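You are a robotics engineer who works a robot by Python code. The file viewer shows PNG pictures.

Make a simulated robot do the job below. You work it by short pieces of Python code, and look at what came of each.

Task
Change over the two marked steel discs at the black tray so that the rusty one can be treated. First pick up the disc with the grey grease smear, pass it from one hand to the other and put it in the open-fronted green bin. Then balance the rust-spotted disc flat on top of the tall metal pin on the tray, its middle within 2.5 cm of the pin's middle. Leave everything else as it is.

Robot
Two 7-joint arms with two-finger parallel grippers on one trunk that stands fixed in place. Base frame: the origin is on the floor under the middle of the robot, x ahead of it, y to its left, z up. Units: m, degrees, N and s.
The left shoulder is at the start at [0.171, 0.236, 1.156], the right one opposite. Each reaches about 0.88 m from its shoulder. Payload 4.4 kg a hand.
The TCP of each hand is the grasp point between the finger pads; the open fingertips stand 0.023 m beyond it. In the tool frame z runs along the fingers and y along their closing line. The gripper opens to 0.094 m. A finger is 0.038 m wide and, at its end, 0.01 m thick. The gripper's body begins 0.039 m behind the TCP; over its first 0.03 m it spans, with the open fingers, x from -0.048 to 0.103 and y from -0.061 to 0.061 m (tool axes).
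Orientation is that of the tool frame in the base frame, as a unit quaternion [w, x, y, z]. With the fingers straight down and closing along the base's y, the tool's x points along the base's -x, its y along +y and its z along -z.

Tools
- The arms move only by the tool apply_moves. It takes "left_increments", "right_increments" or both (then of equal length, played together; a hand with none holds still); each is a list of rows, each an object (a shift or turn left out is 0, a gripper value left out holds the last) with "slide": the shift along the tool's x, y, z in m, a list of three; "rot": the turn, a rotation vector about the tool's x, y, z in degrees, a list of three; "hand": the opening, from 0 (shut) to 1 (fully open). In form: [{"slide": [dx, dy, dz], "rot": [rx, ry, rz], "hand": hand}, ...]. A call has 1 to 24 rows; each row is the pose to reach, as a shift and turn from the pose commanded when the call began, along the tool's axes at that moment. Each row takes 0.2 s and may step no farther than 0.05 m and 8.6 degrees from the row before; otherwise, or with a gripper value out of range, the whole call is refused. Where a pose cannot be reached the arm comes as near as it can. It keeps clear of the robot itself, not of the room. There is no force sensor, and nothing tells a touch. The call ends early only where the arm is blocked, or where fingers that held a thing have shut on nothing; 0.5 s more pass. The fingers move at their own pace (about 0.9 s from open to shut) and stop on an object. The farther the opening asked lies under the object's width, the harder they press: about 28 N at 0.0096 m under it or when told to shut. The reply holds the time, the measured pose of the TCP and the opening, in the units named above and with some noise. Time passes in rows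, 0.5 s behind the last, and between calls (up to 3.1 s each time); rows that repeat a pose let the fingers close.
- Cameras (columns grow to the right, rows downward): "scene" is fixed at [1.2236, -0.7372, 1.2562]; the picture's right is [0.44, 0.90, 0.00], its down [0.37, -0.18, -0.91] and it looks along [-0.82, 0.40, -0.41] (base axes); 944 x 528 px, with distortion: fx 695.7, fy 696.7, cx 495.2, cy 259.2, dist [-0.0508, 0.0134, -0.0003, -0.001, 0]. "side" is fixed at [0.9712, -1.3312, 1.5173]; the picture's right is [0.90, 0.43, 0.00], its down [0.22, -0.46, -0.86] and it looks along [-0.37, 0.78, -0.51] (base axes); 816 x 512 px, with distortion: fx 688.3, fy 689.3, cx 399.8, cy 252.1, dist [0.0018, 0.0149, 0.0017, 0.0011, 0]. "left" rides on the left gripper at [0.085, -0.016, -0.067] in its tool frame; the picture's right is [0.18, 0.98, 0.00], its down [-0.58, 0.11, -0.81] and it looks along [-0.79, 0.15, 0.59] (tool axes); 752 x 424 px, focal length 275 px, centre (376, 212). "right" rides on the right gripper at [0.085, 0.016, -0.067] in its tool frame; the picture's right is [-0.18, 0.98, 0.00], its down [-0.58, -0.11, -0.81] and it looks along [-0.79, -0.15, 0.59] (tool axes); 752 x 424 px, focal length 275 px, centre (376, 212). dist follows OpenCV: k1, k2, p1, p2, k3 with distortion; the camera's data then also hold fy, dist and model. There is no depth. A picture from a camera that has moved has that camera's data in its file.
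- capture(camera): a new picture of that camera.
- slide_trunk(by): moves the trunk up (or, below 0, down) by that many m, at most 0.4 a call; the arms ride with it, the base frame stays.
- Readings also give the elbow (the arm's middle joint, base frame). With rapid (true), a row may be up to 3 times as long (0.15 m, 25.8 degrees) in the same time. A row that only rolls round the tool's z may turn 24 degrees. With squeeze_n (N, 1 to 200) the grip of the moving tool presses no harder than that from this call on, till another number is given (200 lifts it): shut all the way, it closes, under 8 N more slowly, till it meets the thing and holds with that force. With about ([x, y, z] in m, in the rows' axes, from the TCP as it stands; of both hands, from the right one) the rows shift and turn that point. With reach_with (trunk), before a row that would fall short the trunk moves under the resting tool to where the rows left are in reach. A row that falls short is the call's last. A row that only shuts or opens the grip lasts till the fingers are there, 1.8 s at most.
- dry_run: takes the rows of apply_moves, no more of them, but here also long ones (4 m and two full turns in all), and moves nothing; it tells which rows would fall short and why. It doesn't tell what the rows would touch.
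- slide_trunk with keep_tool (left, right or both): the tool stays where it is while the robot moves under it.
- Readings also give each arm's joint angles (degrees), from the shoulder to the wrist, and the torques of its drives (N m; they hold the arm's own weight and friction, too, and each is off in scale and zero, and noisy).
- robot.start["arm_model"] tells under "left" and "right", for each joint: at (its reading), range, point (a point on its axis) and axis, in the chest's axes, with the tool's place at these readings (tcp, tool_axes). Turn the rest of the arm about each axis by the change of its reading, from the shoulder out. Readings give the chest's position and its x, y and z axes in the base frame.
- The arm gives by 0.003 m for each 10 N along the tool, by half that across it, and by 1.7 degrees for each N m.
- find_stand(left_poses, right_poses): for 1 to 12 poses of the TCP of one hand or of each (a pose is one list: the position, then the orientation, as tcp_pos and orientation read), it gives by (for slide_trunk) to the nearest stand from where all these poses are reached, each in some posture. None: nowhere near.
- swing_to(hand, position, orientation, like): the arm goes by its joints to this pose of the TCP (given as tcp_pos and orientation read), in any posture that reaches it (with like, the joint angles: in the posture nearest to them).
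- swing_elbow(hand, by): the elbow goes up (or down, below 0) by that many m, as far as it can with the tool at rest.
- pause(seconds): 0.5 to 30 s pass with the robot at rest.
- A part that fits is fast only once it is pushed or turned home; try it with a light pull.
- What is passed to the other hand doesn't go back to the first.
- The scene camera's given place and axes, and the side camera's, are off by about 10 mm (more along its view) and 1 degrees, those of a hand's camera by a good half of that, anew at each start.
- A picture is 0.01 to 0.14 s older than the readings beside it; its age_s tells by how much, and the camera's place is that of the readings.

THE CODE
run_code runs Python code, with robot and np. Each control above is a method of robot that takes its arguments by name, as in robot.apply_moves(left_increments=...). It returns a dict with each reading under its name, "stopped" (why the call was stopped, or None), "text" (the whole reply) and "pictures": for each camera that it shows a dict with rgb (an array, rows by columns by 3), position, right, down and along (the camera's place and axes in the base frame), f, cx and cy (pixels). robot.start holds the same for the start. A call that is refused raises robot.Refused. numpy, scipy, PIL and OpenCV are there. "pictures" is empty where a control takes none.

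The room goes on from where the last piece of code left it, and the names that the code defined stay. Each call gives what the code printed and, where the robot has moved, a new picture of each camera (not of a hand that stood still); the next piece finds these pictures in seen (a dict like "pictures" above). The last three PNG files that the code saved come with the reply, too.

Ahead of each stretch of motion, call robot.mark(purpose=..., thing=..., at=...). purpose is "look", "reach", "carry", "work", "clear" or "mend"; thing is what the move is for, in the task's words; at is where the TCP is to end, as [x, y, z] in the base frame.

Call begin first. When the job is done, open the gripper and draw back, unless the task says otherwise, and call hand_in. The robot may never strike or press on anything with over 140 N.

Request:
begin()

```text
The code runs in /workdir/runs/start0.
time: 0.0
left_tcp_pos: [0.5747, -0.0744, 1.1076]
left_orientation: [0.0, 0.0, 1.0, -0.001]
left_grip_width: 0.0941
left_joint angles: [111.2, 32.5, -60.4, 98.0, -84.5, 103.3, -89.5]
left_joint torques: [24.41, 5.39, 10.38, -0.49, 0.07, 0.21, -0.01]
left_elbow: [0.5457, 0.2608, 1.1854]
right_tcp_pos: [0.381, -0.5387, 1.0642]
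right_orientation: [0.0, 0.0, 1.0, -0.001]
right_grip_width: 0.0942
right_joint angles: [-24.5, 76.1, 63.0, 124.4, 95.5, -108.8, 18.5]
right_joint torques: [-0.03, 11.07, 13.43, 0.43, 0.02, -0.06, 0.18]
right_elbow: [0.0625, -0.6123, 1.1124]
trunk travel left (down, up): [-0.152, 0.237]
chest position: [0.123, 0.0004, 1.144]
chest axes: [[0.9332, 0.0002, -0.3594], [-0.0002, 1.0, 0.0], [0.3594, 0.0001, 0.9332]]
at 0 s; pictures: scene, right, left, side
```

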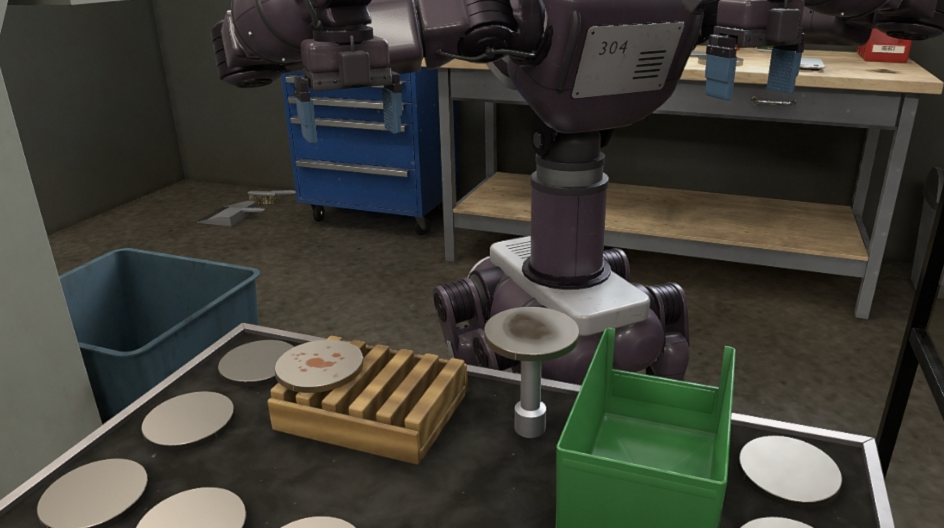

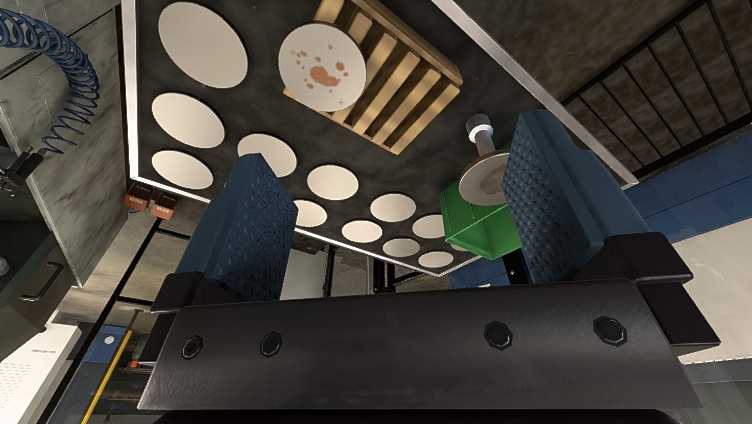

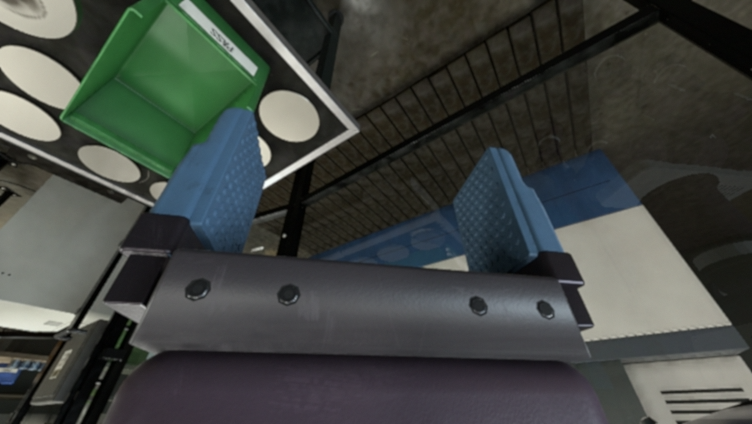

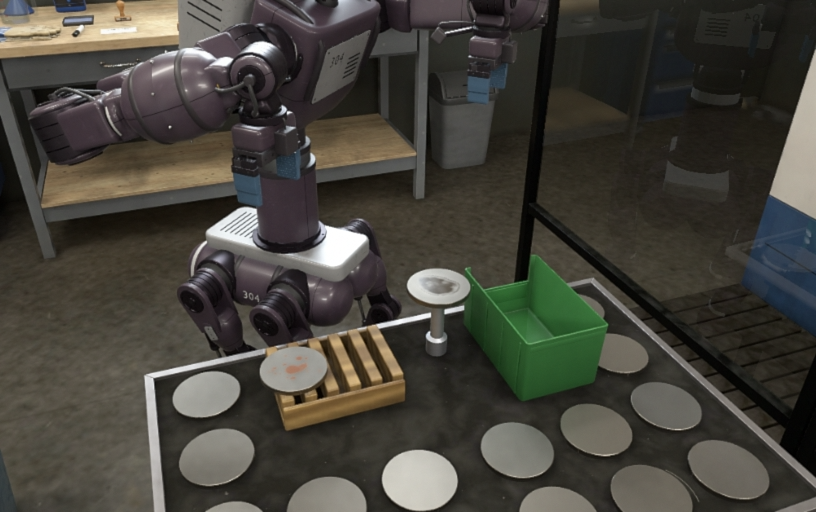

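```python
from PIL import Image
import cv2
S=robot.start
print(S.keys())
for k,p in S['pictures'].items():
    print(k,{a:(b if a!='rgb' else b.shape) for a,b in p.items()})
print(S['arm_model'])
def crop(p,box,s,name):
    im=Image.fromarray(p['rgb']).crop(box)
    im=im.resize((im.width*s,im.height*s),Image.LANCZOS); im.save(name)
P=S['pictures']
crop(P['scene'],(440,280,760,528),4,'a.png')
crop(P['scene'],(240,310,500,480),5,'b.png')
crop(P['side'],(240,240,630,440),4,'c.png')
```

```text
dict_keys(['stopped', 'text', 'time', 'left_tcp_pos', 'left_orientation', 'left_grip_width', 'left_joint angles', 'left_joint torques', 'left_elbow', 'right_tcp_pos', 'right_orientation', 'right_grip_width', 'right_joint angles', 'right_joint torques', 'right_elbow', 'trunk travel left (down, up)', 'chest position', 'chest axes', 'pictures', 'arm_model'])
scene {'position': array([ 1.2236, -0.7372,  1.2562]), 'right': array([0.4375, 0.8992, 0.    ]), 'down': array([ 0.3696, -0.1798, -0.9116]), 'along': array([-0.8198,  0.3988, -0.411 ]), 'f': 695.7, 'cx': 495.2, 'cy': 259.2, 'fy': 696.7, 'dist': array([-0.0508,  0.0134, -0.0003, -0.001 ,  0.    ]), 'model': 'radial', 'age_s': 0.029, 'rgb': (528, 944, 3)}
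right {'position': array([ 0.2968, -0.5227,  1.1307]), 'right': array([ 1.816e-01,  9.834e-01, -1.000e-04]), 'down': array([ 0.5826, -0.1074,  0.8056]), 'along': array([ 0.7922, -0.1463, -0.5925]), 'f': 275.3, 'cx': 376.0, 'cy': 212.0, 'age_s': 0.034, 'rgb': (424, 752, 3)}
left {'position': array([ 0.4898, -0.0904,  1.1744]), 'right': array([-0.1847,  0.9828, -0.    ]), 'down': array([0.5813, 0.1093, 0.8063]), 'along': array([ 0.7924,  0.1489, -0.5915]), 'f': 275.3, 'cx': 376.0, 'cy': 212.0, 'age_s': 0.023, 'rgb': (424, 752, 3)}
side {'position': array([ 0.9712, -1.3312,  1.5173]), 'right': array([0.9033, 0.4291, 0.    ]), 'down': array([ 0.2192, -0.4615, -0.8596]), 'along': array([-0.3689,  0.7765, -0.5109]), 'f': 688.3, 'cx': 399.8, 'cy': 252.1, 'fy': 689.3, 'dist': array([0.0018, 0.0149, 0.0017, 0.0011, 0.    ]), 'model': 'radial', 'age_s': 0.035, 'rgb': (512, 816, 3)}
{'left': {'at': [111.19, 32.46, -60.36, 97.96, -84.51, 103.33, -89.5], 'range': [[-66.0, 170.0], [-23.0, 147.0], [-147.0, 147.0], [2.0, 144.0], [-164.0, 164.0], [-115.0, 115.0], [-172.0, 172.0]], 'point': [[0.02, 0.1708, 0.0], [0.0404, 0.236, 0.0284], [0.1414, 0.2527, 0.0746], [0.3782, 0.2611, 0.1909], [0.3966, 0.154, 0.2285], [0.3754, -0.0747, 0.2784], [0.3952, -0.0747, 0.2271]], 'axis': [[0.0, -0.9553, -0.2955], [-0.3615, -0.2755, 0.8907], [-0.8994, -0.1486, -0.411], [0.4357, -0.2303, -0.8702], [0.0902, 0.973, -0.2123], [0.9331, -0.0081, 0.3594], [-0.3594, -0.0001, 0.9332]], 'slides': [False, False, False, False, False, False, False], 'tcp': [0.4337, -0.0747, 0.1272], 'tool_axes': [[-0.9332, -0.0006, -0.3594], [-0.0006, 1.0, -0.0002], [0.3594, 0.0001, -0.9332]]}, 'right': {'at': [-24.45, 76.09, 63.01, 124.37, 95.49, -108.79, 18.52], 'range': [[-66.0, 170.0], [-23.0, 147.0], [-147.0, 147.0], [2.0, 144.0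], [-164.0, 164.0], [-115.0, 115.0], [-172.0, 172.0]], 'point': [[0.02, -0.1708, 0.0], [0.011, -0.2442, 0.0019], [-0.0131, -0.3517, -0.0202], [-0.046, -0.6117, -0.0519], [0.0414, -0.6086, 0.0229], [0.2111, -0.5379, 0.1692], [0.2308, -0.5379, 0.1179]], 'axis': [[0.0, -0.9553, 0.2955], [-0.9103, 0.1223, 0.3954], [-0.2138, -0.957, -0.1961], [-0.6504, -0.0104, 0.7596], [0.7223, 0.301, 0.6226], [0.2962, -0.9482, 0.1147], [0.3589, -0.0008, -0.9334]], 'slides': [False, False, False, False, False, False, False], 'tcp': [0.2692, -0.538, 0.018], 'tool_axes': [[-0.9334, -0.0001, -0.3589], [0.0002, 1.0, -0.0008], [0.3589, -0.0008, -0.9334]]}}
at 0 s; pictures: a.png, b.png, c.png
```

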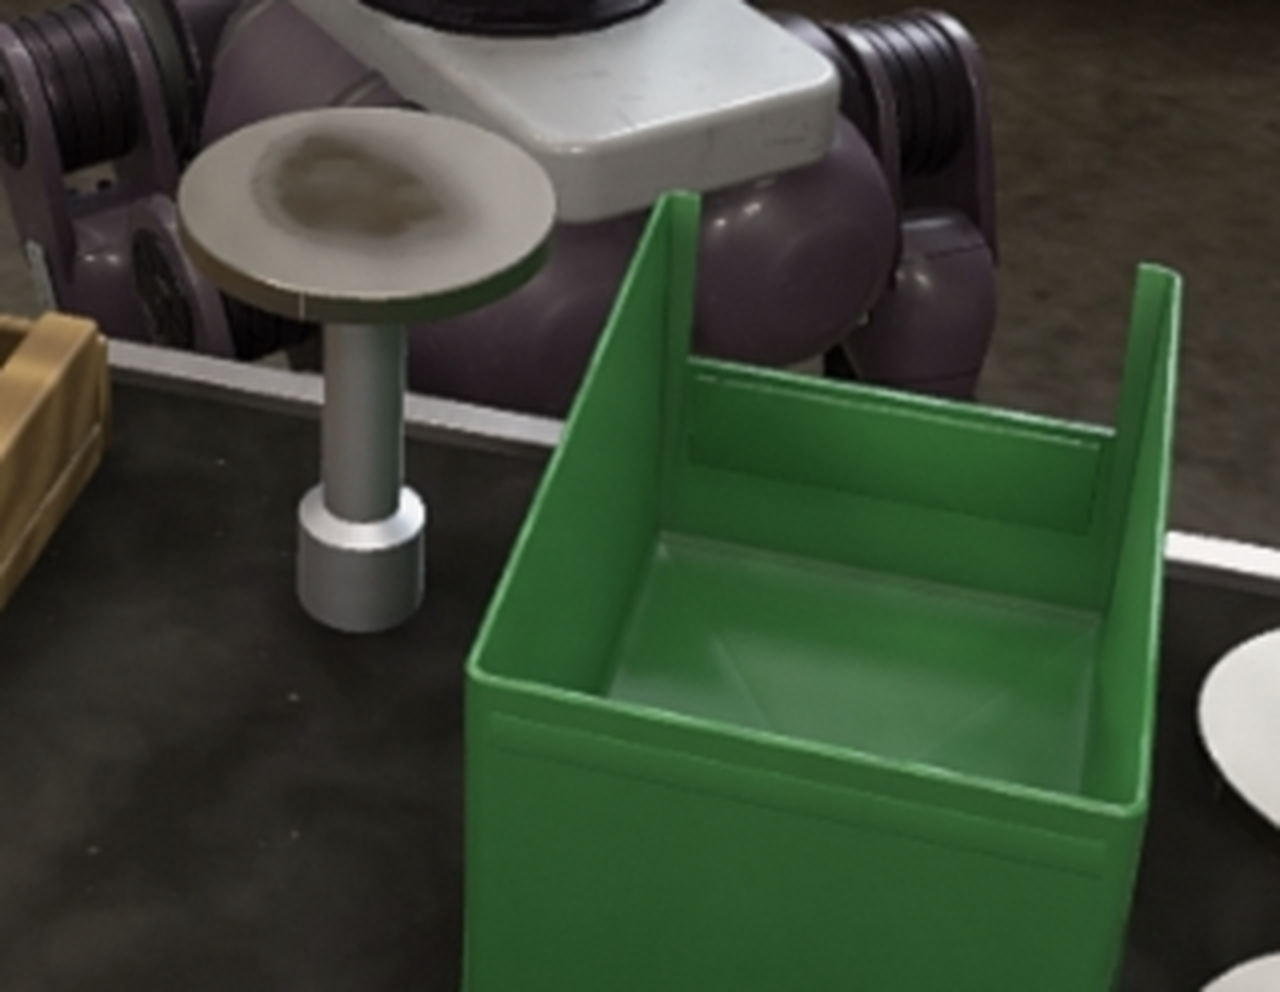

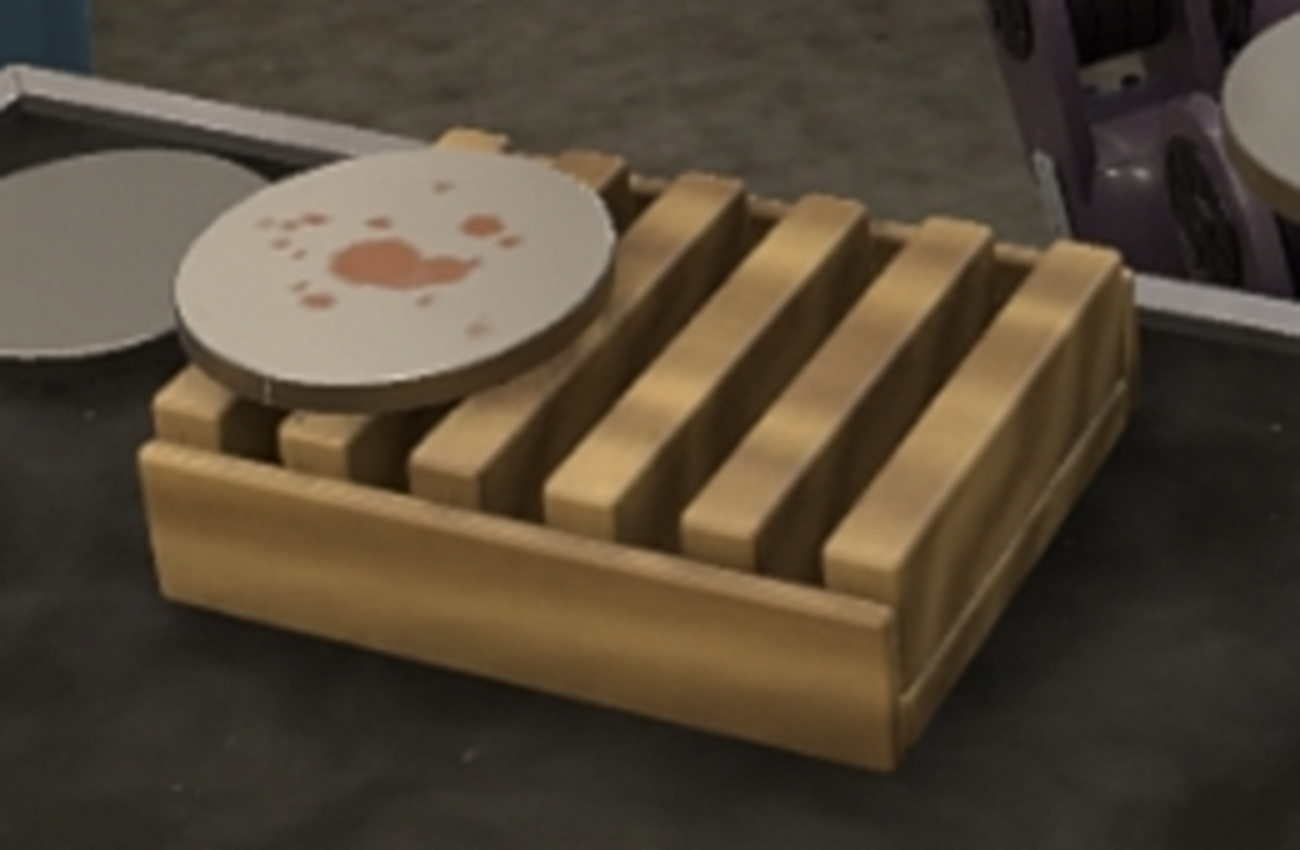

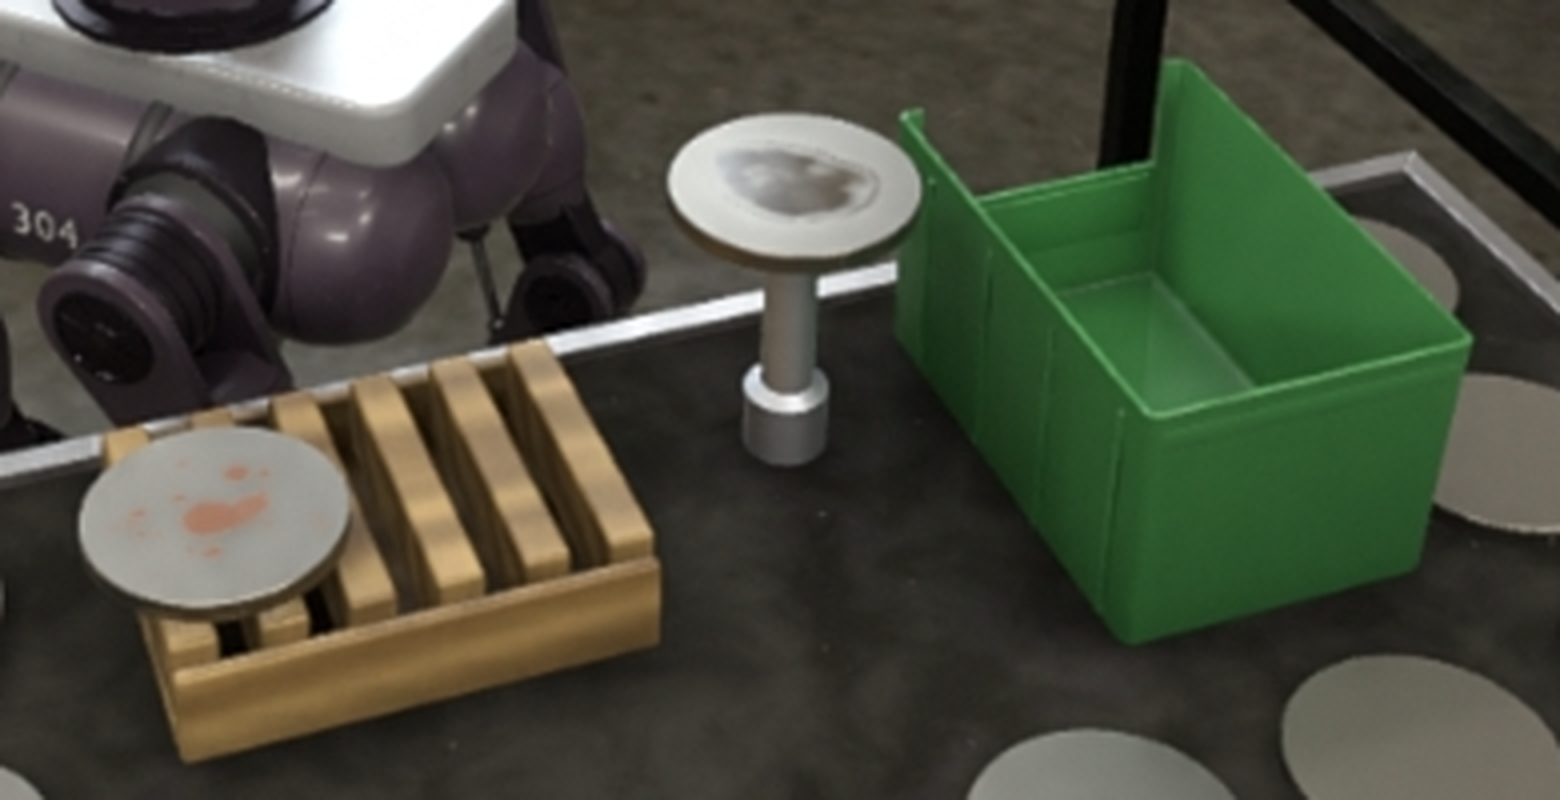

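```python
crop(P['right'],(120,0,660,290),3,'a.png')
crop(P['left'],(0,0,380,230),4,'b.png')
crop(P['side'],(130,250,816,512),2,'c.png')
```

```text
at 0 s; pictures: a.png, b.png, c.png
```

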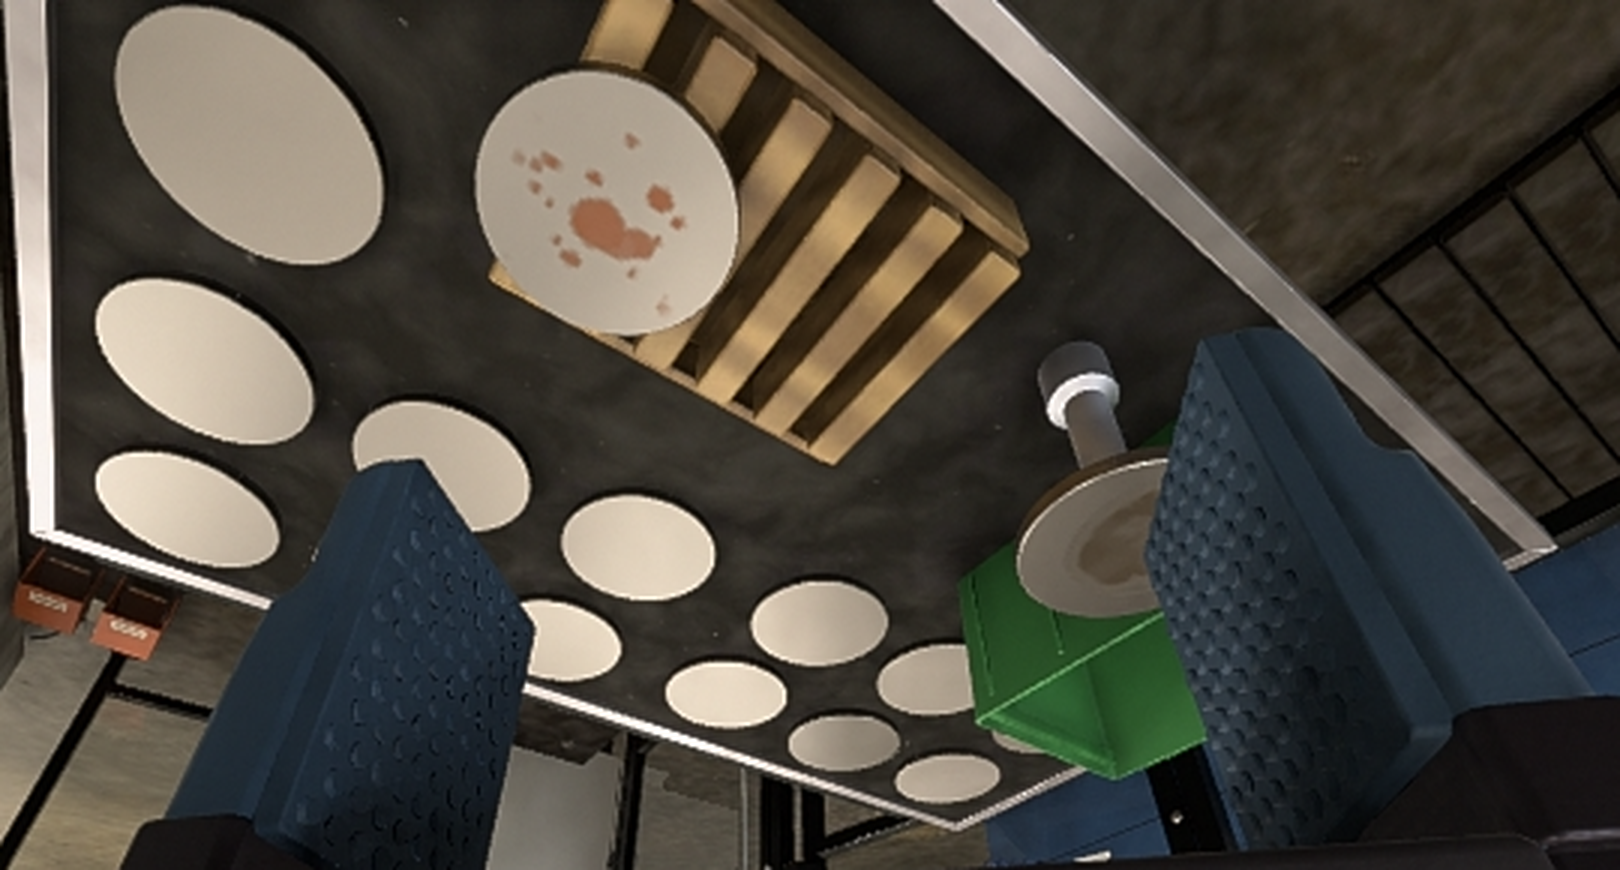

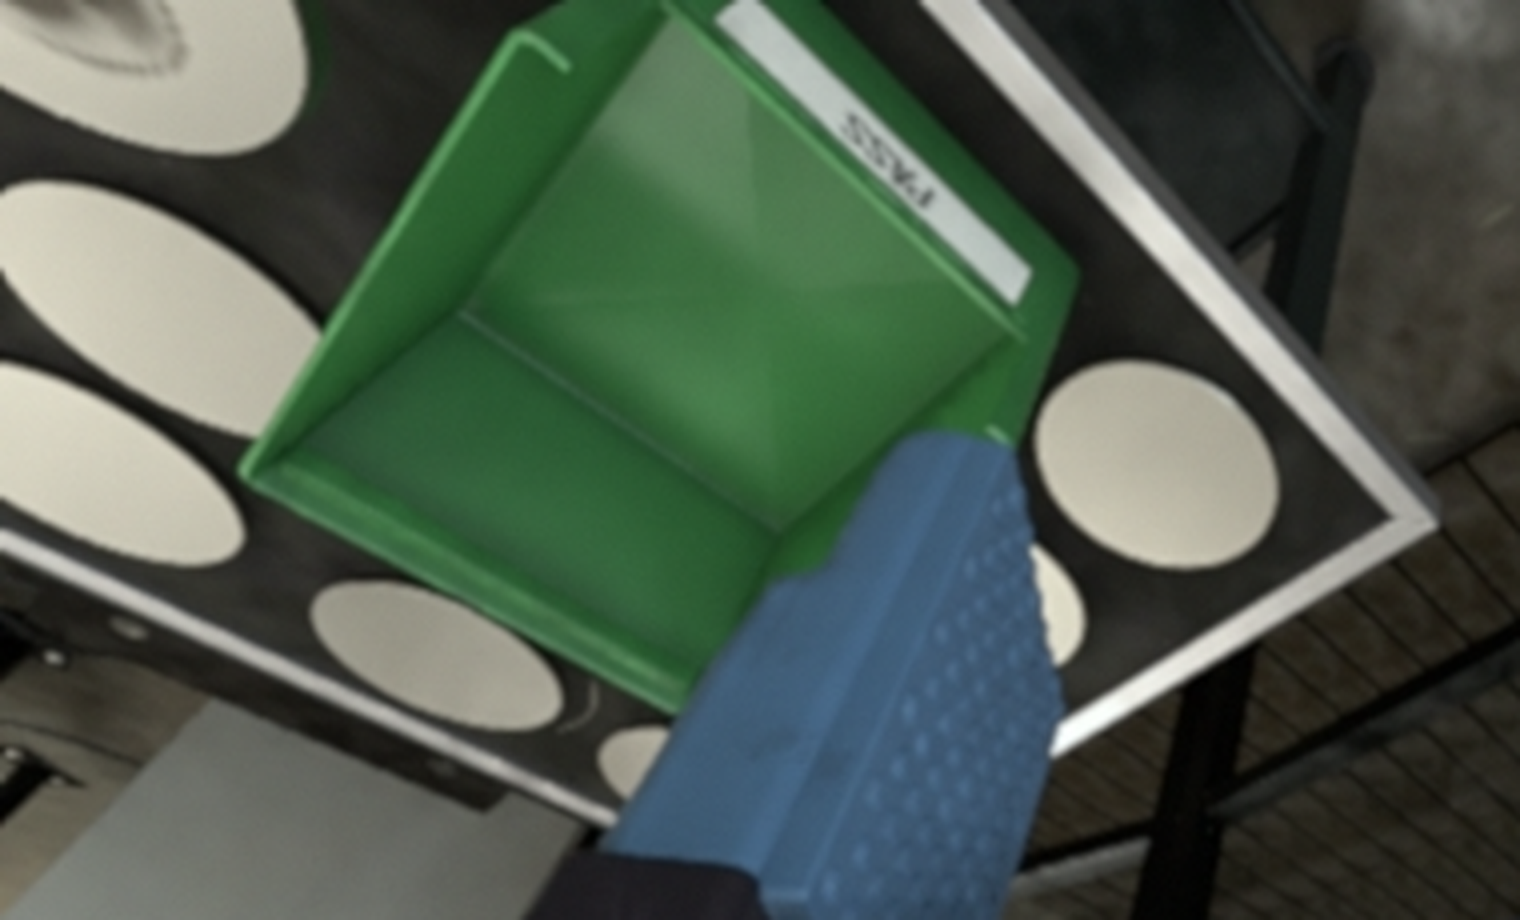

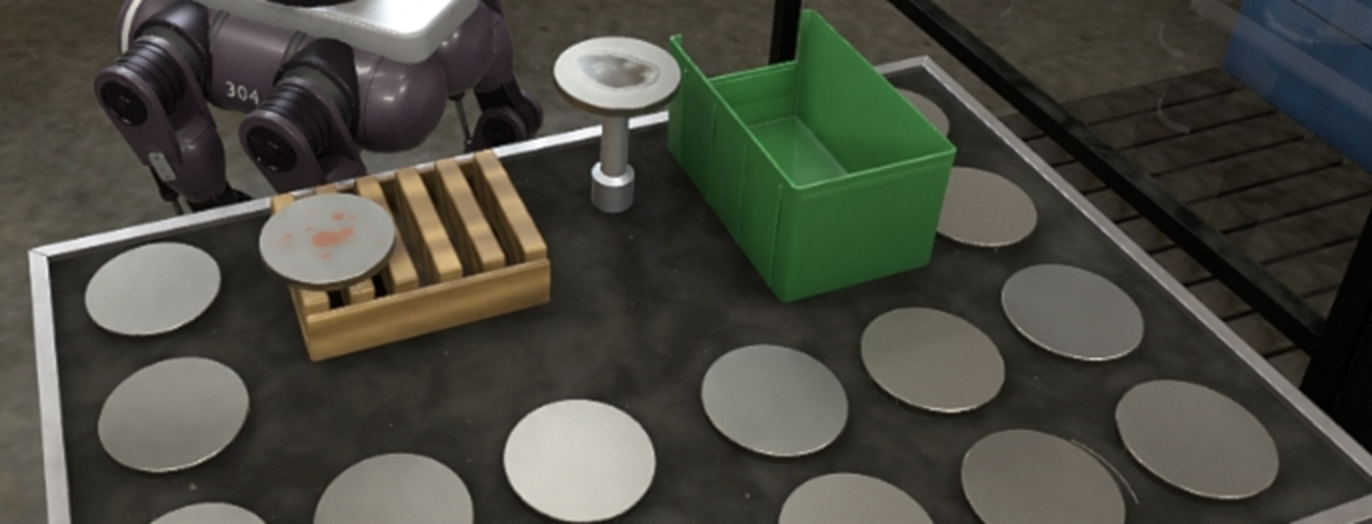

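```python
from scipy.spatial.transform import Rotation as Rot
from scipy.optimize import least_squares
np.set_printoptions(precision=4,suppress=True,linewidth=160)
def camR(p): 
    R=np.array([p['right'],p['down'],p['along']]).T
    u,_,vt=np.linalg.svd(R); return u@vt
def K(p): return np.array([[p['f'],0,p['cx']],[0,p.get('fy',p['f']),p['cy']],[0,0,1.]])
def D(p): return np.array(p.get('dist',np.zeros(5)),float)
def pose(p,c=None):
    R=camR(p); t=np.array(p['position'],float)
    if c is not None:
        t=t+R@c[:3]; R=R@Rot.from_rotvec(c[3:]).as_matrix()
    return R,t
def proj(p,X,c=None):
    R,t=pose(p,c); Xc=(np.atleast_2d(X)-t)@R
    x=Xc[:,0]/Xc[:,2]; y=Xc[:,1]/Xc[:,2]; k1,k2,p1,p2,k3=D(p); r2=x*x+y*y
    f=1+k1*r2+k2*r2**2+k3*r2**3
    xd=x*f+2*p1*x*y+p2*(r2+2*x*x); yd=y*f+p1*(r2+2*y*y)+2*p2*x*y
    return np.c_[p['f']*xd+p['cx'],p.get('fy',p['f'])*yd+p['cy']]
def ray(p,uv,c=None):
    R,t=pose(p,c)
    n=cv2.undistortPoints(np.array(uv,float).reshape(-1,1,2),K(p),D(p)).reshape(-1,2)
    d=np.c_[n,np.ones(len(n))]@R.T
    return t,d/np.linalg.norm(d,axis=1)[:,None]
def onz(p,uv,z,c=None):
    t,d=ray(p,uv,c); return t+d*((z-t[2])/d[:,2])[:,None]
def tri(obs):
    A=np.zeros((3,3));b=np.zeros(3)
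    for p,uv,c in obs:
        t,d=ray(p,uv,c);d=d[0];M=np.eye(3)-np.outer(d,d);A+=M;b+=M@t
    return np.linalg.solve(A,b)
def cp(o,s): return lambda u,v:(o[0]+u/s-0.5,o[1]+v/s-0.5)
s1=cp((440,280),4);s2=cp((240,310),5);d1=cp((240,240),4);d2=cp((130,250),2);r1=cp((120,0),3);l1=cp((0,0),4)
pts={
'binFR':dict(scene=s1(666,195),side=d1(904,115),left=l1(520,35)),
'binFL':dict(scene=s1(1178,272),side=d1(1185,62)),
'binBR':dict(scene=s1(472,672),side=d1(1148,417),left=l1(243,472),right=r1(978,722)),
'binBL':dict(scene=s1(1142,812),side=d1(1470,340),right=r1(1115,778)),
'trayNL':dict(scene=(873.5,437),side=d1(1413,153),left=l1(1438,520),right=r1(1556,549)),
'trayNR':dict(scene=s2(12,67),side=d2(30,250)),
'rackFL':dict(scene=s2(890,612),side=d1(658,562),right=r1(833,463)),
'rackFR':dict(scene=s2(141,452),side=d1(175,680),right=r1(491,278)),
'rust1':dict(scene=s2(482,226),side=d1(236,471),right=r1(660,198)),
'rust2':dict(scene=s2(318,300),side=d1(212,552),right=r1(570,258)),
'rust3':dict(scene=s2(443,187),side=d1(184,464),right=r1(632,141)),
'rust4':dict(scene=s2(378,222),side=d1(178,497),right=r1(594,178)),
'binfloorFL':dict(scene=s1(1100,618),side=d1(1152,274)),
'lipL':dict(scene=s1(1115,432),side=d1(1152,162),left=l1(1022,338)),
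'grease':dict(scene=s1(367,203),side=d1(794,185)),
'rustc':dict(scene=s2(395,266),side=d1(215,517),right=r1(607,202)),
'pinshoulder':dict(scene=s1(362,512),side=d1(786,388),right=r1(1083,402)),
'slatNL':dict(scene=s2(1122,255),side=d1(545,340),right=r1(1020,268)),
}
for k,o in pts.items():
    X=tri([(P[c],uv,None) for c,uv in o.items()])
    print(k,X,{c:np.round(proj(P[c],X)[0]-uv,1) for c,uv in o.items()})
```

```text
binFR [ 0.6305 -0.3104  0.8467] {'scene': array([-6.1, -3.8]), 'side': array([5.5, 0.6]), 'left': array([ 1.9, -4.8])}
binFL [ 0.7162 -0.1761  0.8255] {'scene': array([ 0. , -0.1]), 'side': array([-0. ,  0.1])}
binBR [ 0.7918 -0.4718  0.8458] {'scene': array([-7.5, -4.1]), 'side': array([ 5.7, -1. ]), 'left': array([ 1.2, -1.2]), 'right': array([ 0.1, -1.6])}
binBL [ 0.8952 -0.3676  0.8452] {'scene': array([-8.2, -3.4]), 'side': array([ 5.2, -0.5]), 'right': array([ 0.7, -1.6])}
trayNL [ 0.8246 -0.0555  0.7323] {'scene': array([-10.5,  -3.4]), 'side': array([4.9, 0.2]), 'left': array([2.7, 0.7]), 'right': array([-1.2, -0.4])}
trayNR [ 0.1567 -0.676   0.7013] {'scene': array([ 0.7, -1.9]), 'side': array([0.2, 1.9])}
rackFL [ 0.6167 -0.5456  0.7642] {'scene': array([-5.6, -3. ]), 'side': array([ 6.2, -0.9]), 'right': array([-0.5, -3.6])}
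rackFR [ 0.4768 -0.6882  0.7622] {'scene': array([-6.5, -3.5]), 'side': array([6.5, 0.4]), 'right': array([-0.1, -4.7])}
rust1 [ 0.4465 -0.5946  0.784 ] {'scene': array([-6.1, -3.5]), 'side': array([6., 1.]), 'right': array([ 0.7, -5.2])}
rust2 [ 0.4639 -0.6402  0.784 ] {'scene': array([-6.3, -3.2]), 'side': array([6. , 0.4]), 'right': array([ 0.5, -4.8])}
rust3 [ 0.4239 -0.5992  0.7837] {'scene': array([-6., -3.]), 'side': array([5.9, 0.8]), 'right': array([ 0.6, -5.6])}
rust4 [ 0.4339 -0.6185  0.7842] {'scene': array([-6.1, -3.3]), 'side': array([6.1, 0.8]), 'right': array([ 0.4, -5.5])}
binfloorFL [ 0.7135 -0.1814  0.7002] {'scene': array([ 0.3, -1.2]), 'side': array([0.1, 0.7])}
lipL [ 0.7256 -0.2173  0.7929] {'scene': array([-9.2, -4.1]), 'side': array([5.4, 0.7]), 'left': array([ 3.3, -1. ])}
grease [ 0.596  -0.3836  0.8415] {'scene': array([ 0.5, -1.5]), 'side': array([0.1, 1.1])}
rustc [ 0.4481 -0.6175  0.7781] {'scene': array([-5.8, -2.8]), 'side': array([4.8, 0.7]), 'right': array([ 1.4, -4.1])}
pinshoulder [ 0.6132 -0.4018  0.7492] {'scene': array([-6.3, -2.9]), 'side': array([5.5, 0.2]), 'right': array([ 1.3, -3. ])}
slatNL [ 0.5129 -0.4449  0.7713] {'scene': array([-5.9, -3.1]), 'side': array([5.3, 1. ]), 'right': array([ 2. , -3.9])}
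at 0 s; pictures: none, as the robot has not moved
```

```python
crop(P['scene'],(280,40,420,160),8,'a.png')
crop(P['scene'],(690,10,830,120),8,'b.png')
im1=Image.fromarray(P['side']['rgb']).crop((220,110,320,220)).resize((800,880),Image.LANCZOS)
im2=Image.fromarray(P['side']['rgb']).crop((440,10,540,120)).resize((800,880),Image.LANCZOS)
im=Image.new('RGB',(1600,880));im.paste(im1,(0,0));im.paste(im2,(800,0));im.save('c.png')
```

```text
at 0 s; pictures: a.png, b.png, c.png
```

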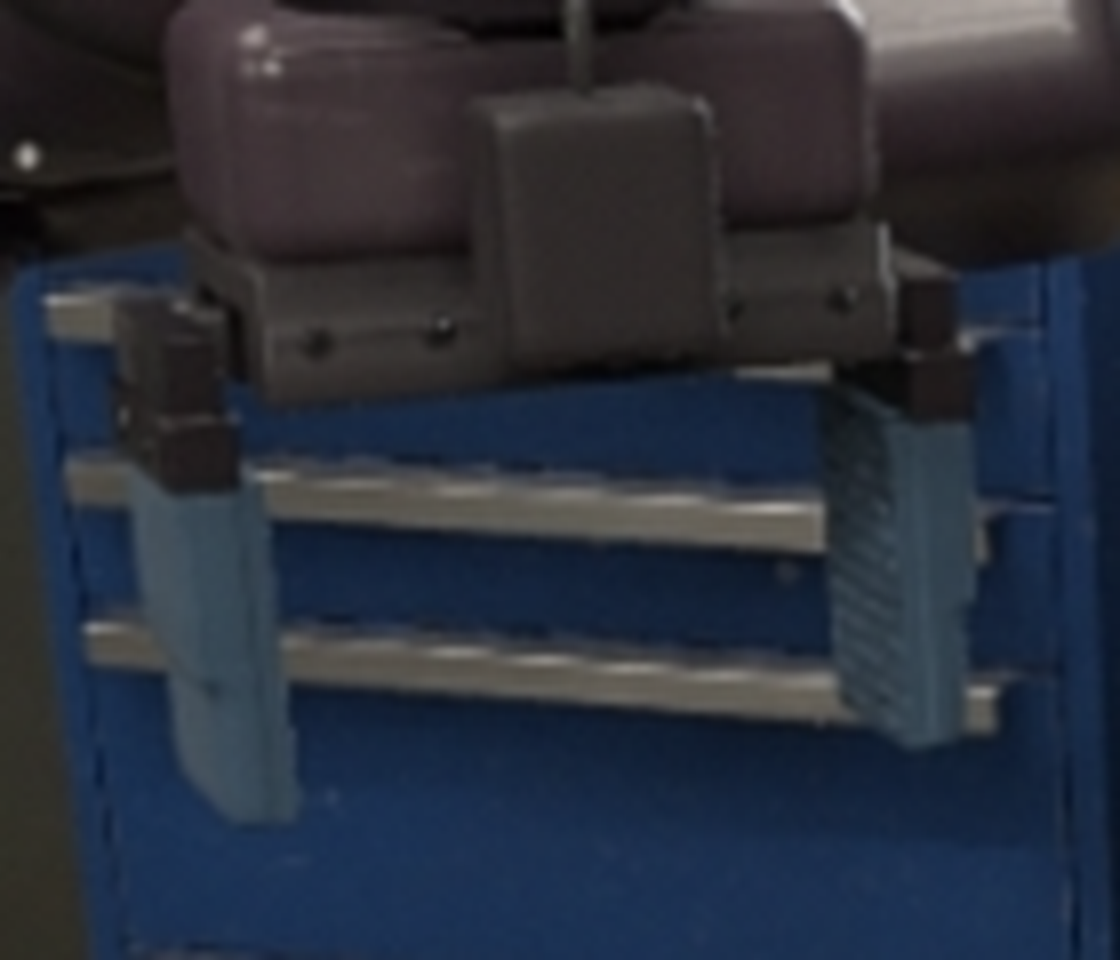

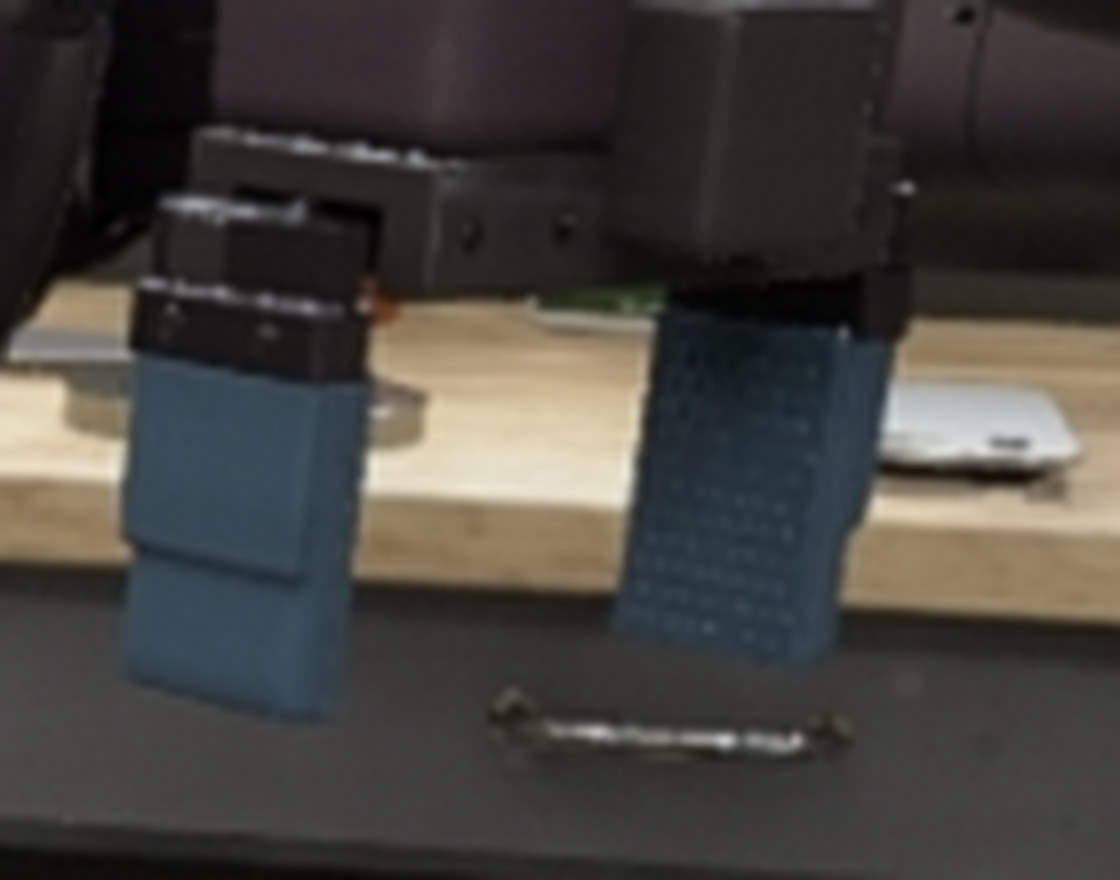

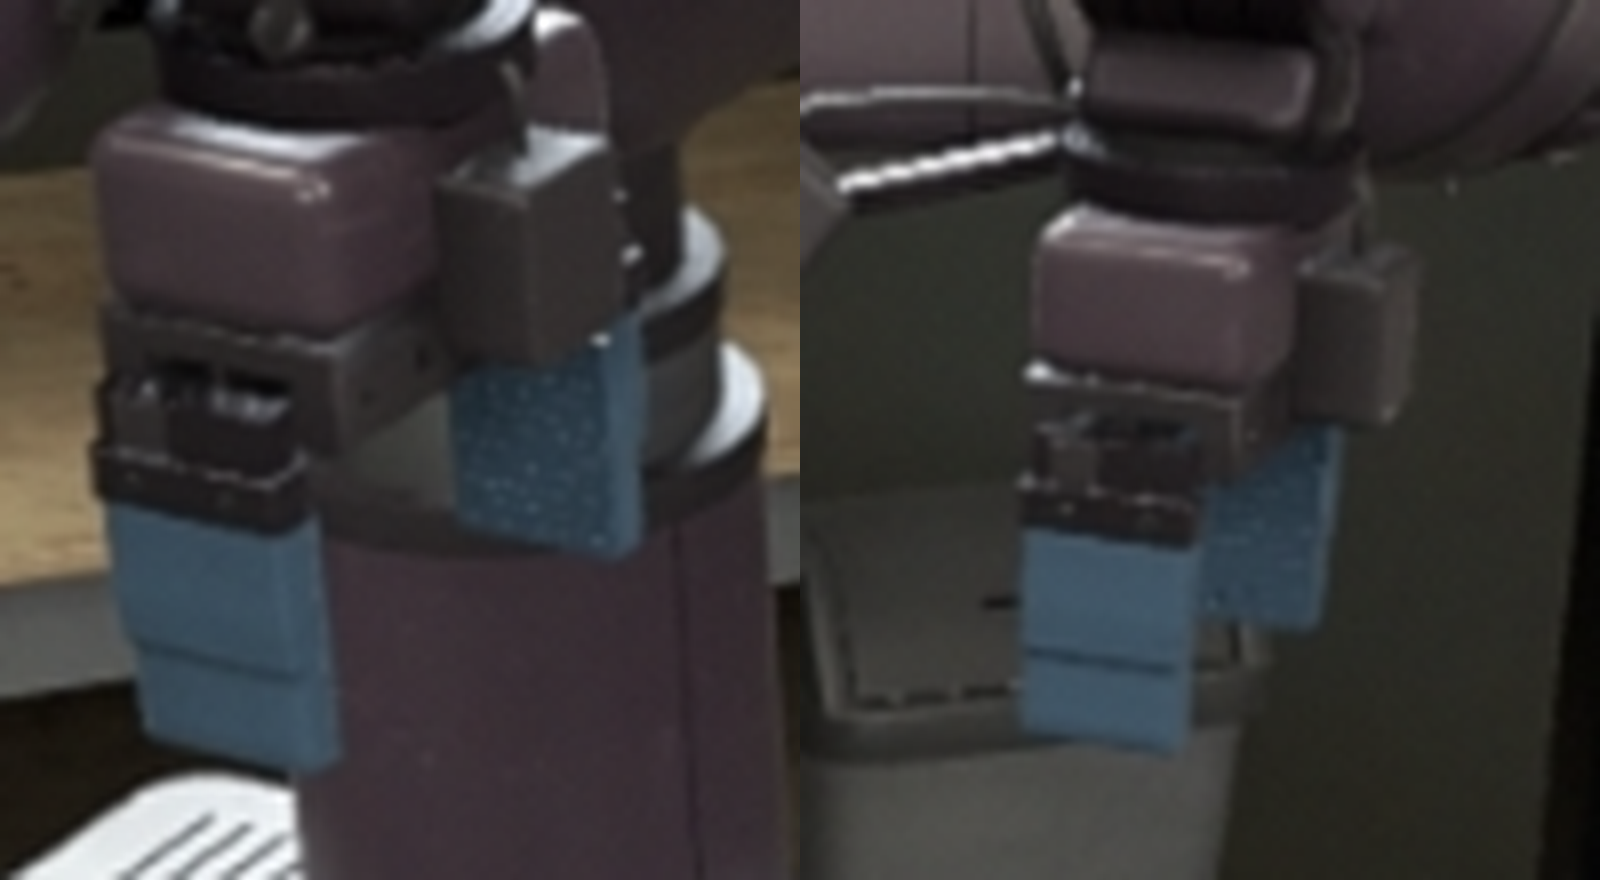

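```python
def q2R(q): return Rot.from_quat([q[1],q[2],q[3],q[0]]).as_matrix()
def R2q(R):
    q=Rot.from_matrix(R).as_quat(); return [float(q[3]),float(q[0]),float(q[1]),float(q[2])]
def tool(r,h): return q2R(r[h+'_orientation']),np.array(r[h+'_tcp_pos'],float)
def tp(r,h,v):
    R,t=tool(r,h); return t+R@np.array(v)
a1=cp((280,40),8);a2=cp((690,10),8);a3=cp((220,110),8);a4=cp((440,10),8)
known=[]
def kk(cam,h,bx,y,uv,sig=0.8): known.append((cam,P[cam],tp(S,h,[-bx*0.0187,y,0.0228]),uv,sig))
kk('scene','right',1,-.057,a1(235,822));kk('scene','right',1,-.047,a1(298,818));kk('scene','right',-1,-.057,a1(180,765))
kk('scene','right',1,.047,a1(908,748));kk('scene','right',1,.057,a1(962,742));kk('scene','right',-1,.047,a1(842,698))
kk('side','right',-1,-.057,a3(145,738));kk('side','right',1,-.057,a3(312,772));kk('side','right',1,-.047,a3(340,757))
kk('side','right',-1,.047,a3(460,525));kk('side','right',1,.047,a3(612,560));kk('side','right',1,.057,a3(640,545))
kk('scene','left',-1,-.057,a2(122,678));kk('scene','left',1,-.057,a2(295,722));kk('scene','left',1,-.047,a2(335,716))
kk('scene','left',-1,.047,a2(612,632));kk('scene','left',1,.047,a2(788,668));kk('scene','left',1,.057,a2(830,660))
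kk('side','left',-1,-.057,a4(220,735));kk('side','left',1,-.057,a4(372,755));kk('side','left',1,.047,a4(505,632))
kk('right','right',-1,-.047,r1(420,460),3);kk('right','right',1,-.047,r1(533,622),3);kk('right','right',-1,-.057,r1(355,470),3)
kk('right','right',-1,.047,r1(1200,340),3);kk('right','right',1,.047,r1(1145,560),3);kk('right','right',-1,.057,r1(1280,328),3)
kk('left','left',-1,-.047,l1(1012,445),3);kk('left','left',1,-.047,l1(1063,715),3);kk('left','left',-1,-.057,l1(900,428),3)
kk('left','left',-1,.047,(489,147),3);kk('left','left',1,.047,(453,199),3)
for c,p,X,uv,s in known: print(c,np.round(proj(p,X)[0]-uv,1))
cams=['scene','side','right','left']
names=list(pts)
X0=np.array([tri([(P[c],uv,None) for c,uv in pts[k].items()]) for k in names])
def res(x):
    C={c:x[6*i:6*i+6] for i,c in enumerate(cams)};X=x[24:].reshape(-1,3);r=[]
    for c in cams:
        s=1 if c in('scene','side') else .6
        r+=list(C[c]/(s*np.array([.006,.006,.010,.011,.011,.011])))
    for k,Xk in zip(names,X):
        sg=2 if k in('grease','rustc','pinshoulder','slatNL') else .7
        for c,uv in pts[k].items(): r+=list((proj(P[c],Xk,C[c])[0]-uv)/sg)
    for c,p,Xk,uv,s in known: r+=list((proj(p,Xk,C[c])[0]-uv)/s)
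    z=dict(zip(names,X[:,2]))
    for g in (['binFR','binFL','binBR','binBL'],['trayNL','trayNR'],['rackFL','rackFR'],['rust1','rust2','rust3','rust4']):
        m=np.mean([z[k] for k in g]); r+=[(z[k]-m)/.0007 for k in g]
    return np.array(r)
sol=least_squares(res,np.r_[np.zeros(24),X0.ravel()],loss='soft_l1',x_scale=.01)
C={c:sol.x[6*i:6*i+6] for i,c in enumerate(cams)};XX=dict(zip(names,sol.x[24:].reshape(-1,3)))
for c in cams: print(c,C[c][:3],np.degrees(C[c][3:]))
for k in names: print(k,XX[k],{c:np.round(proj(P[c],XX[k],C[c])[0]-uv,1) for c,uv in pts[k].items()})
for c,p,X,uv,s in known: print(c,np.round(proj(p,X,C[c])[0]-uv,1))
```

```text
scene [-10.7   3.4]
scene [-10.1   2.9]
scene [-10.    3.4]
scene [-10.4   3. ]
scene [-9.4  2.9]
scene [-10.9   2.8]
side [7. 8.]
side [6.7 8.7]
side [7.  7.8]
side [6.2 8.3]
side [6.8 8.2]
side [6.6 7.6]
scene [-6.6  4.3]
scene [-7.2  4.6]
scene [-5.9  4.6]
scene [-6.4  3.8]
scene [-6.5  4.6]
scene [-6.1  5. ]
side [6.5 6.7]
side [6.3 7. ]
side [6.6 6.7]
right [-4.5 -5.9]
right [-4.2 -4.7]
right [-4.8 -5.8]
right [-27.3  -2.9]
right [-21.1  -6.8]
right [-24.9  -3.4]
left [ 6.8 -0. ]
left [6.  1.4]
left [ 5.7 -0.3]
left [6.  0.4]
left [4.4 3.1]
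scene [-0.0061  0.0086 -0.0073] [ 0.1747 -0.3482  0.256 ]
side [-0.0012  0.0025  0.0002] [-0.4741  0.6293 -0.2439]
right [-0.005  -0.0036  0.0076] [ 0.1094 -0.1111 -0.1064]
left [ 0.0023  0.0007 -0.0009] [0.0927 0.0966 0.2705]
binFR [ 0.6369 -0.3168  0.8381] {'scene': array([0.8, 0. ]), 'side': array([0.2, 0.3]), 'left': array([-0.3, -0.3])}
binFL [ 0.7391 -0.2126  0.838 ] {'scene': array([-0. ,  0.3]), 'side': array([-0.1, -0.4])}
binBR [ 0.7983 -0.4793  0.8379] {'scene': array([-0.1, -0.1]), 'side': array([ 0.3, -0.2]), 'left': array([0.1, 0. ]), 'right': array([-0.3, -0.2])}
binBL [ 0.9023 -0.3751  0.838 ] {'scene': array([-0.1,  0. ]), 'side': array([0. , 0.1]), 'right': array([0.2, 0.1])}
trayNL [ 0.8317 -0.0563  0.7203] {'scene': array([-0. ,  0.6]), 'side': array([-0.4, -0.2]), 'left': array([0.1, 0.1]), 'right': array([ 0.1, -0.1])}
trayNR [ 0.1989 -0.6964  0.7198] {'scene': array([-0.4, -0.3]), 'side': array([ 0.3, -0.2])}
rackFL [ 0.6234 -0.5547  0.7579] {'scene': array([0.2, 0.5]), 'side': array([ 0.2, -0.8]), 'right': array([-1.5, -0.8])}
rackFR [ 0.4842 -0.6968  0.7573] {'scene': array([-0.1, -0.4]), 'side': array([ 0.3, -0. ]), 'right': array([-0.1,  0.1])}
rust1 [ 0.4538 -0.6032  0.7784] {'scene': array([-0. , -0.2]), 'side': array([-0.1,  0.3]), 'right': array([0.1, 0.1])}
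rust2 [ 0.4711 -0.6487  0.7786] {'scene': array([-0.1,  0.2]), 'side': array([-0.2, -0.1]), 'right': array([0.2, 0. ])}
rust3 [ 0.431  -0.6078  0.7784] {'scene': array([0. , 0.1]), 'side': array([-0.4, -0.2]), 'right': array([0.1, 0.2])}
rust4 [ 0.4412 -0.627   0.7786] {'scene': array([0.1, 0.1]), 'side': array([-0.1,  0.1]), 'right': array([ 0., -0.])}
binfloorFL [ 0.7384 -0.2212  0.7195] {'scene': array([-0.,  0.]), 'side': array([-0. , -0.1])}
lipL [ 0.7324 -0.2215  0.7831] {'scene': array([-0.5, -0.2]), 'side': array([0.3, 0.3]), 'left': array([0.4, 0.2])}
grease [ 0.6198 -0.4099  0.8508] {'scene': array([ 0.1, -0.3]), 'side': array([0. , 0.5])}
rustc [ 0.4546 -0.6262  0.7726] {'scene': array([0.2, 0.2]), 'side': array([-1.8,  0.1]), 'right': array([0.6, 0.5])}
pinshoulder [ 0.6202 -0.4102  0.7426] {'scene': array([-0.1,  0.3]), 'side': array([-0.1, -0.3]), 'right': array([0.1, 0.1])}
slatNL [ 0.5198 -0.4535  0.765 ] {'scene': array([-0.1,  0.1]), 'side': array([-0.5,  0.3]), 'right': array([0.5, 0.3])}
scene [0.2 0.4]
scene [ 0.7 -0.1]
scene [0.7 0.7]
scene [-0.7 -0.1]
scene [ 0.1 -0.2]
scene [-1.4  0. ]
side [-0.1 -0.1]
side [-0.3  0.6]
side [ 0.1 -0.3]
side [-0.6  0.3]
side [0.  0.3]
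side [-0.1 -0.2]
scene [ 0.2 -0.1]
scene [-0.5 -0.2]
scene [ 0.8 -0.2]
scene [-0.2 -0.6]
scene [-0.3 -0.2]
scene [0.1 0.2]
side [ 0.3 -0.1]
side [0.  0.3]
side [0.4 0.2]
right [ 0.5 -0.9]
right [1.9 2.4]
right [-1.3 -0.7]
right [-2.1  0.1]
right [-2.6 -0. ]
right [ 3.2 -0.7]
left [ 0.8 -0.1]
left [1.3 1. ]
left [-0.1 -0.2]
left [-1.3 -0.9]
left [-0.9  1.8]
at 0 s; pictures: none, as the robot has not moved
```

```python
from scipy.ndimage import map_coordinates,gaussian_filter
def circ(c,r,n=72,N=None):
    a=np.linspace(0,2*np.pi,n,endpoint=False)
    v=np.c_[np.cos(a),np.sin(a),0*a]
    if N is not None:
        N=np.array(N)/np.linalg.norm(N); ax=np.cross([0,0,1],N); s=np.linalg.norm(ax)
        if s>1e-9: v=Rot.from_rotvec(ax/s*np.arctan2(s,N[2])).apply(v)
    return np.array(c)+r*v
def overlay(p,c,curves,box,s,name=None):
    im=np.array(Image.fromarray(p['rgb']).crop(box).resize(((box[2]-box[0])*s,(box[3]-box[1])*s),Image.LANCZOS))
    for X in curves:
        uv=(proj(p,X,c)+.5-box[:2])*s
        for u in uv:
            if abs(u).max()<1e4: cv2.circle(im,(int(u[0]),int(u[1])),1,(255,0,0),-1)
    if name: Image.fromarray(im).save(name)
    return im
def edges(p,c,X,w=4):
    g=gaussian_filter(p['rgb'].astype(float)[:,:,2],.6)
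    uv=proj(p,X,c);t=np.roll(uv,-1,0)-np.roll(uv,1,0);n=np.c_[t[:,1],-t[:,0]];n/=np.linalg.norm(n,axis=1)[:,None]
    if ((uv-uv.mean(0))*n).sum()<0:n=-n
    out=[];s=np.arange(-w,w+.01,.1)
    for u,m in zip(uv,n):
        q=u+s[:,None]*m
        if q.min()<0 or q[:,0].max()>g.shape[1]-1 or q[:,1].max()>g.shape[0]-1: continue
        v=map_coordinates(g,[q[:,1],q[:,0]],order=1);d=gaussian_filter(np.gradient(v),4)*10
        i=np.argmin(d)
        if d[i]<-8 and 2<i<len(s)-3: out.append(q[i])
    return np.array(out)
def fitdisc(views,c0,r0,w=4,fixr=None,fixz=None):
    x=np.r_[c0,r0]
    for ww in (w,2.5):
        E=[(p,c,edges(p,c,circ(x[:3],x[3]),ww)) for p,c in views]
        def f(x):
            r=[(np.linalg.norm(onz(p,e,x[2],c)[:,:2]-x[:2],axis=1)-x[3])/.0005 for p,c,e in E if len(e)]
            if fixr: r.append([(x[3]-fixr)/1e-6])
            if fixz: r.append([(x[2]-fixz)/1e-6])
            return np.concatenate(r)
        s=least_squares(f,x,loss='soft_l1',x_scale=.01);x=s.x
    print('fit',x,[len(e) for _,_,e in E],np.median(abs(s.fun))*.5,'mm')
    return x
V=lambda *n:[(P[c],C[c]) for c in n]
G=fitdisc(V('scene','side','left'),[.6198,-.4099,.8508],.052)
Ru=fitdisc(V('scene','side','right'),[.457,-.627,.7785],.052,6)
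for nm,cm,uv in [('slat far right',"scene",s2(155,400)),('slat near right','scene',s2(455,129)),('slat far left','scene',s2(897,575)),('slat near left','scene',s2(1122,255)),
  ('slat near right','side',d1(104,435)),('slat far right','side',d1(167,652)),('slat far left','side',d1(652,535)),('slat near left','side',d1(545,340)),('slat right edge','right',r1(610,0)),('slat right edge','right',r1(582,60))]:
    print(nm,cm,onz(P[cm],uv,.7705,C[cm]))
print('rack bottom',tri([(P['scene'],s2(895,772),C['scene']),(P['side'],d1(660,640),C['side'])]),tri([(P['scene'],s2(163,597),C['scene']),(P['side'],d1(185,765),C['side'])]))
print('bin floor',tri([(P['scene'],s1(662,538),C['scene']),(P['left'],l1(675,12),C['left'])]), onz(P['left'],[l1(462,315),l1(780,530)],.718,C['left']))
cur=[circ(G[:3],G[3]),circ(G[:3]-[0,0,.008],G[3]),circ(Ru[:3],Ru[3]),circ(Ru[:3]-[0,0,.008],Ru[3]),circ([.62,-.41,.713],.019,36),circ([.62,-.41,.741],.019,36),circ([.62,-.41,.79],.012,36)]
overlay(P['scene'],C['scene'],cur,(260,295,600,470),5,'a.png')
overlay(P['side'],C['side'],cur,(240,250,490,440),6,'b.png')
overlay(P['right'],C['right'],cur,(260,0,560,220),5,'c.png');
```

```text
fit [ 0.6206 -0.4104  0.8532  0.0546] [72, 72, 21] 0.4907536810714666 mm
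fit [ 0.459  -0.6269  0.7774  0.0544] [71, 71, 71] 0.3885543339352607 mm
slat far right scene [[ 0.4847 -0.6916  0.7705]]
slat near right scene [[ 0.3886 -0.5953  0.7705]]
slat far left scene [[ 0.6264 -0.5537  0.7705]]
slat near left scene [[ 0.5277 -0.4566  0.7705]]
slat near right side [[ 0.3851 -0.5988  0.7705]]
slat far right side [[ 0.4813 -0.6968  0.7705]]
slat far left side [[ 0.6208 -0.5559  0.7705]]
slat near left side [[ 0.5236 -0.459   0.7705]]
slat right edge right [[ 0.3883 -0.6028  0.7705]]
slat right edge right [[ 0.4039 -0.6191  0.7705]]
rack bottom [ 0.6257 -0.5569  0.716 ] [ 0.4849 -0.6978  0.7138]
bin floor [ 0.6652 -0.3313  0.7373] [[ 0.8045 -0.4736  0.718 ]
 [ 0.8984 -0.3794  0.718 ]]
at 0 s; pictures: a.png, b.png, c.png
```

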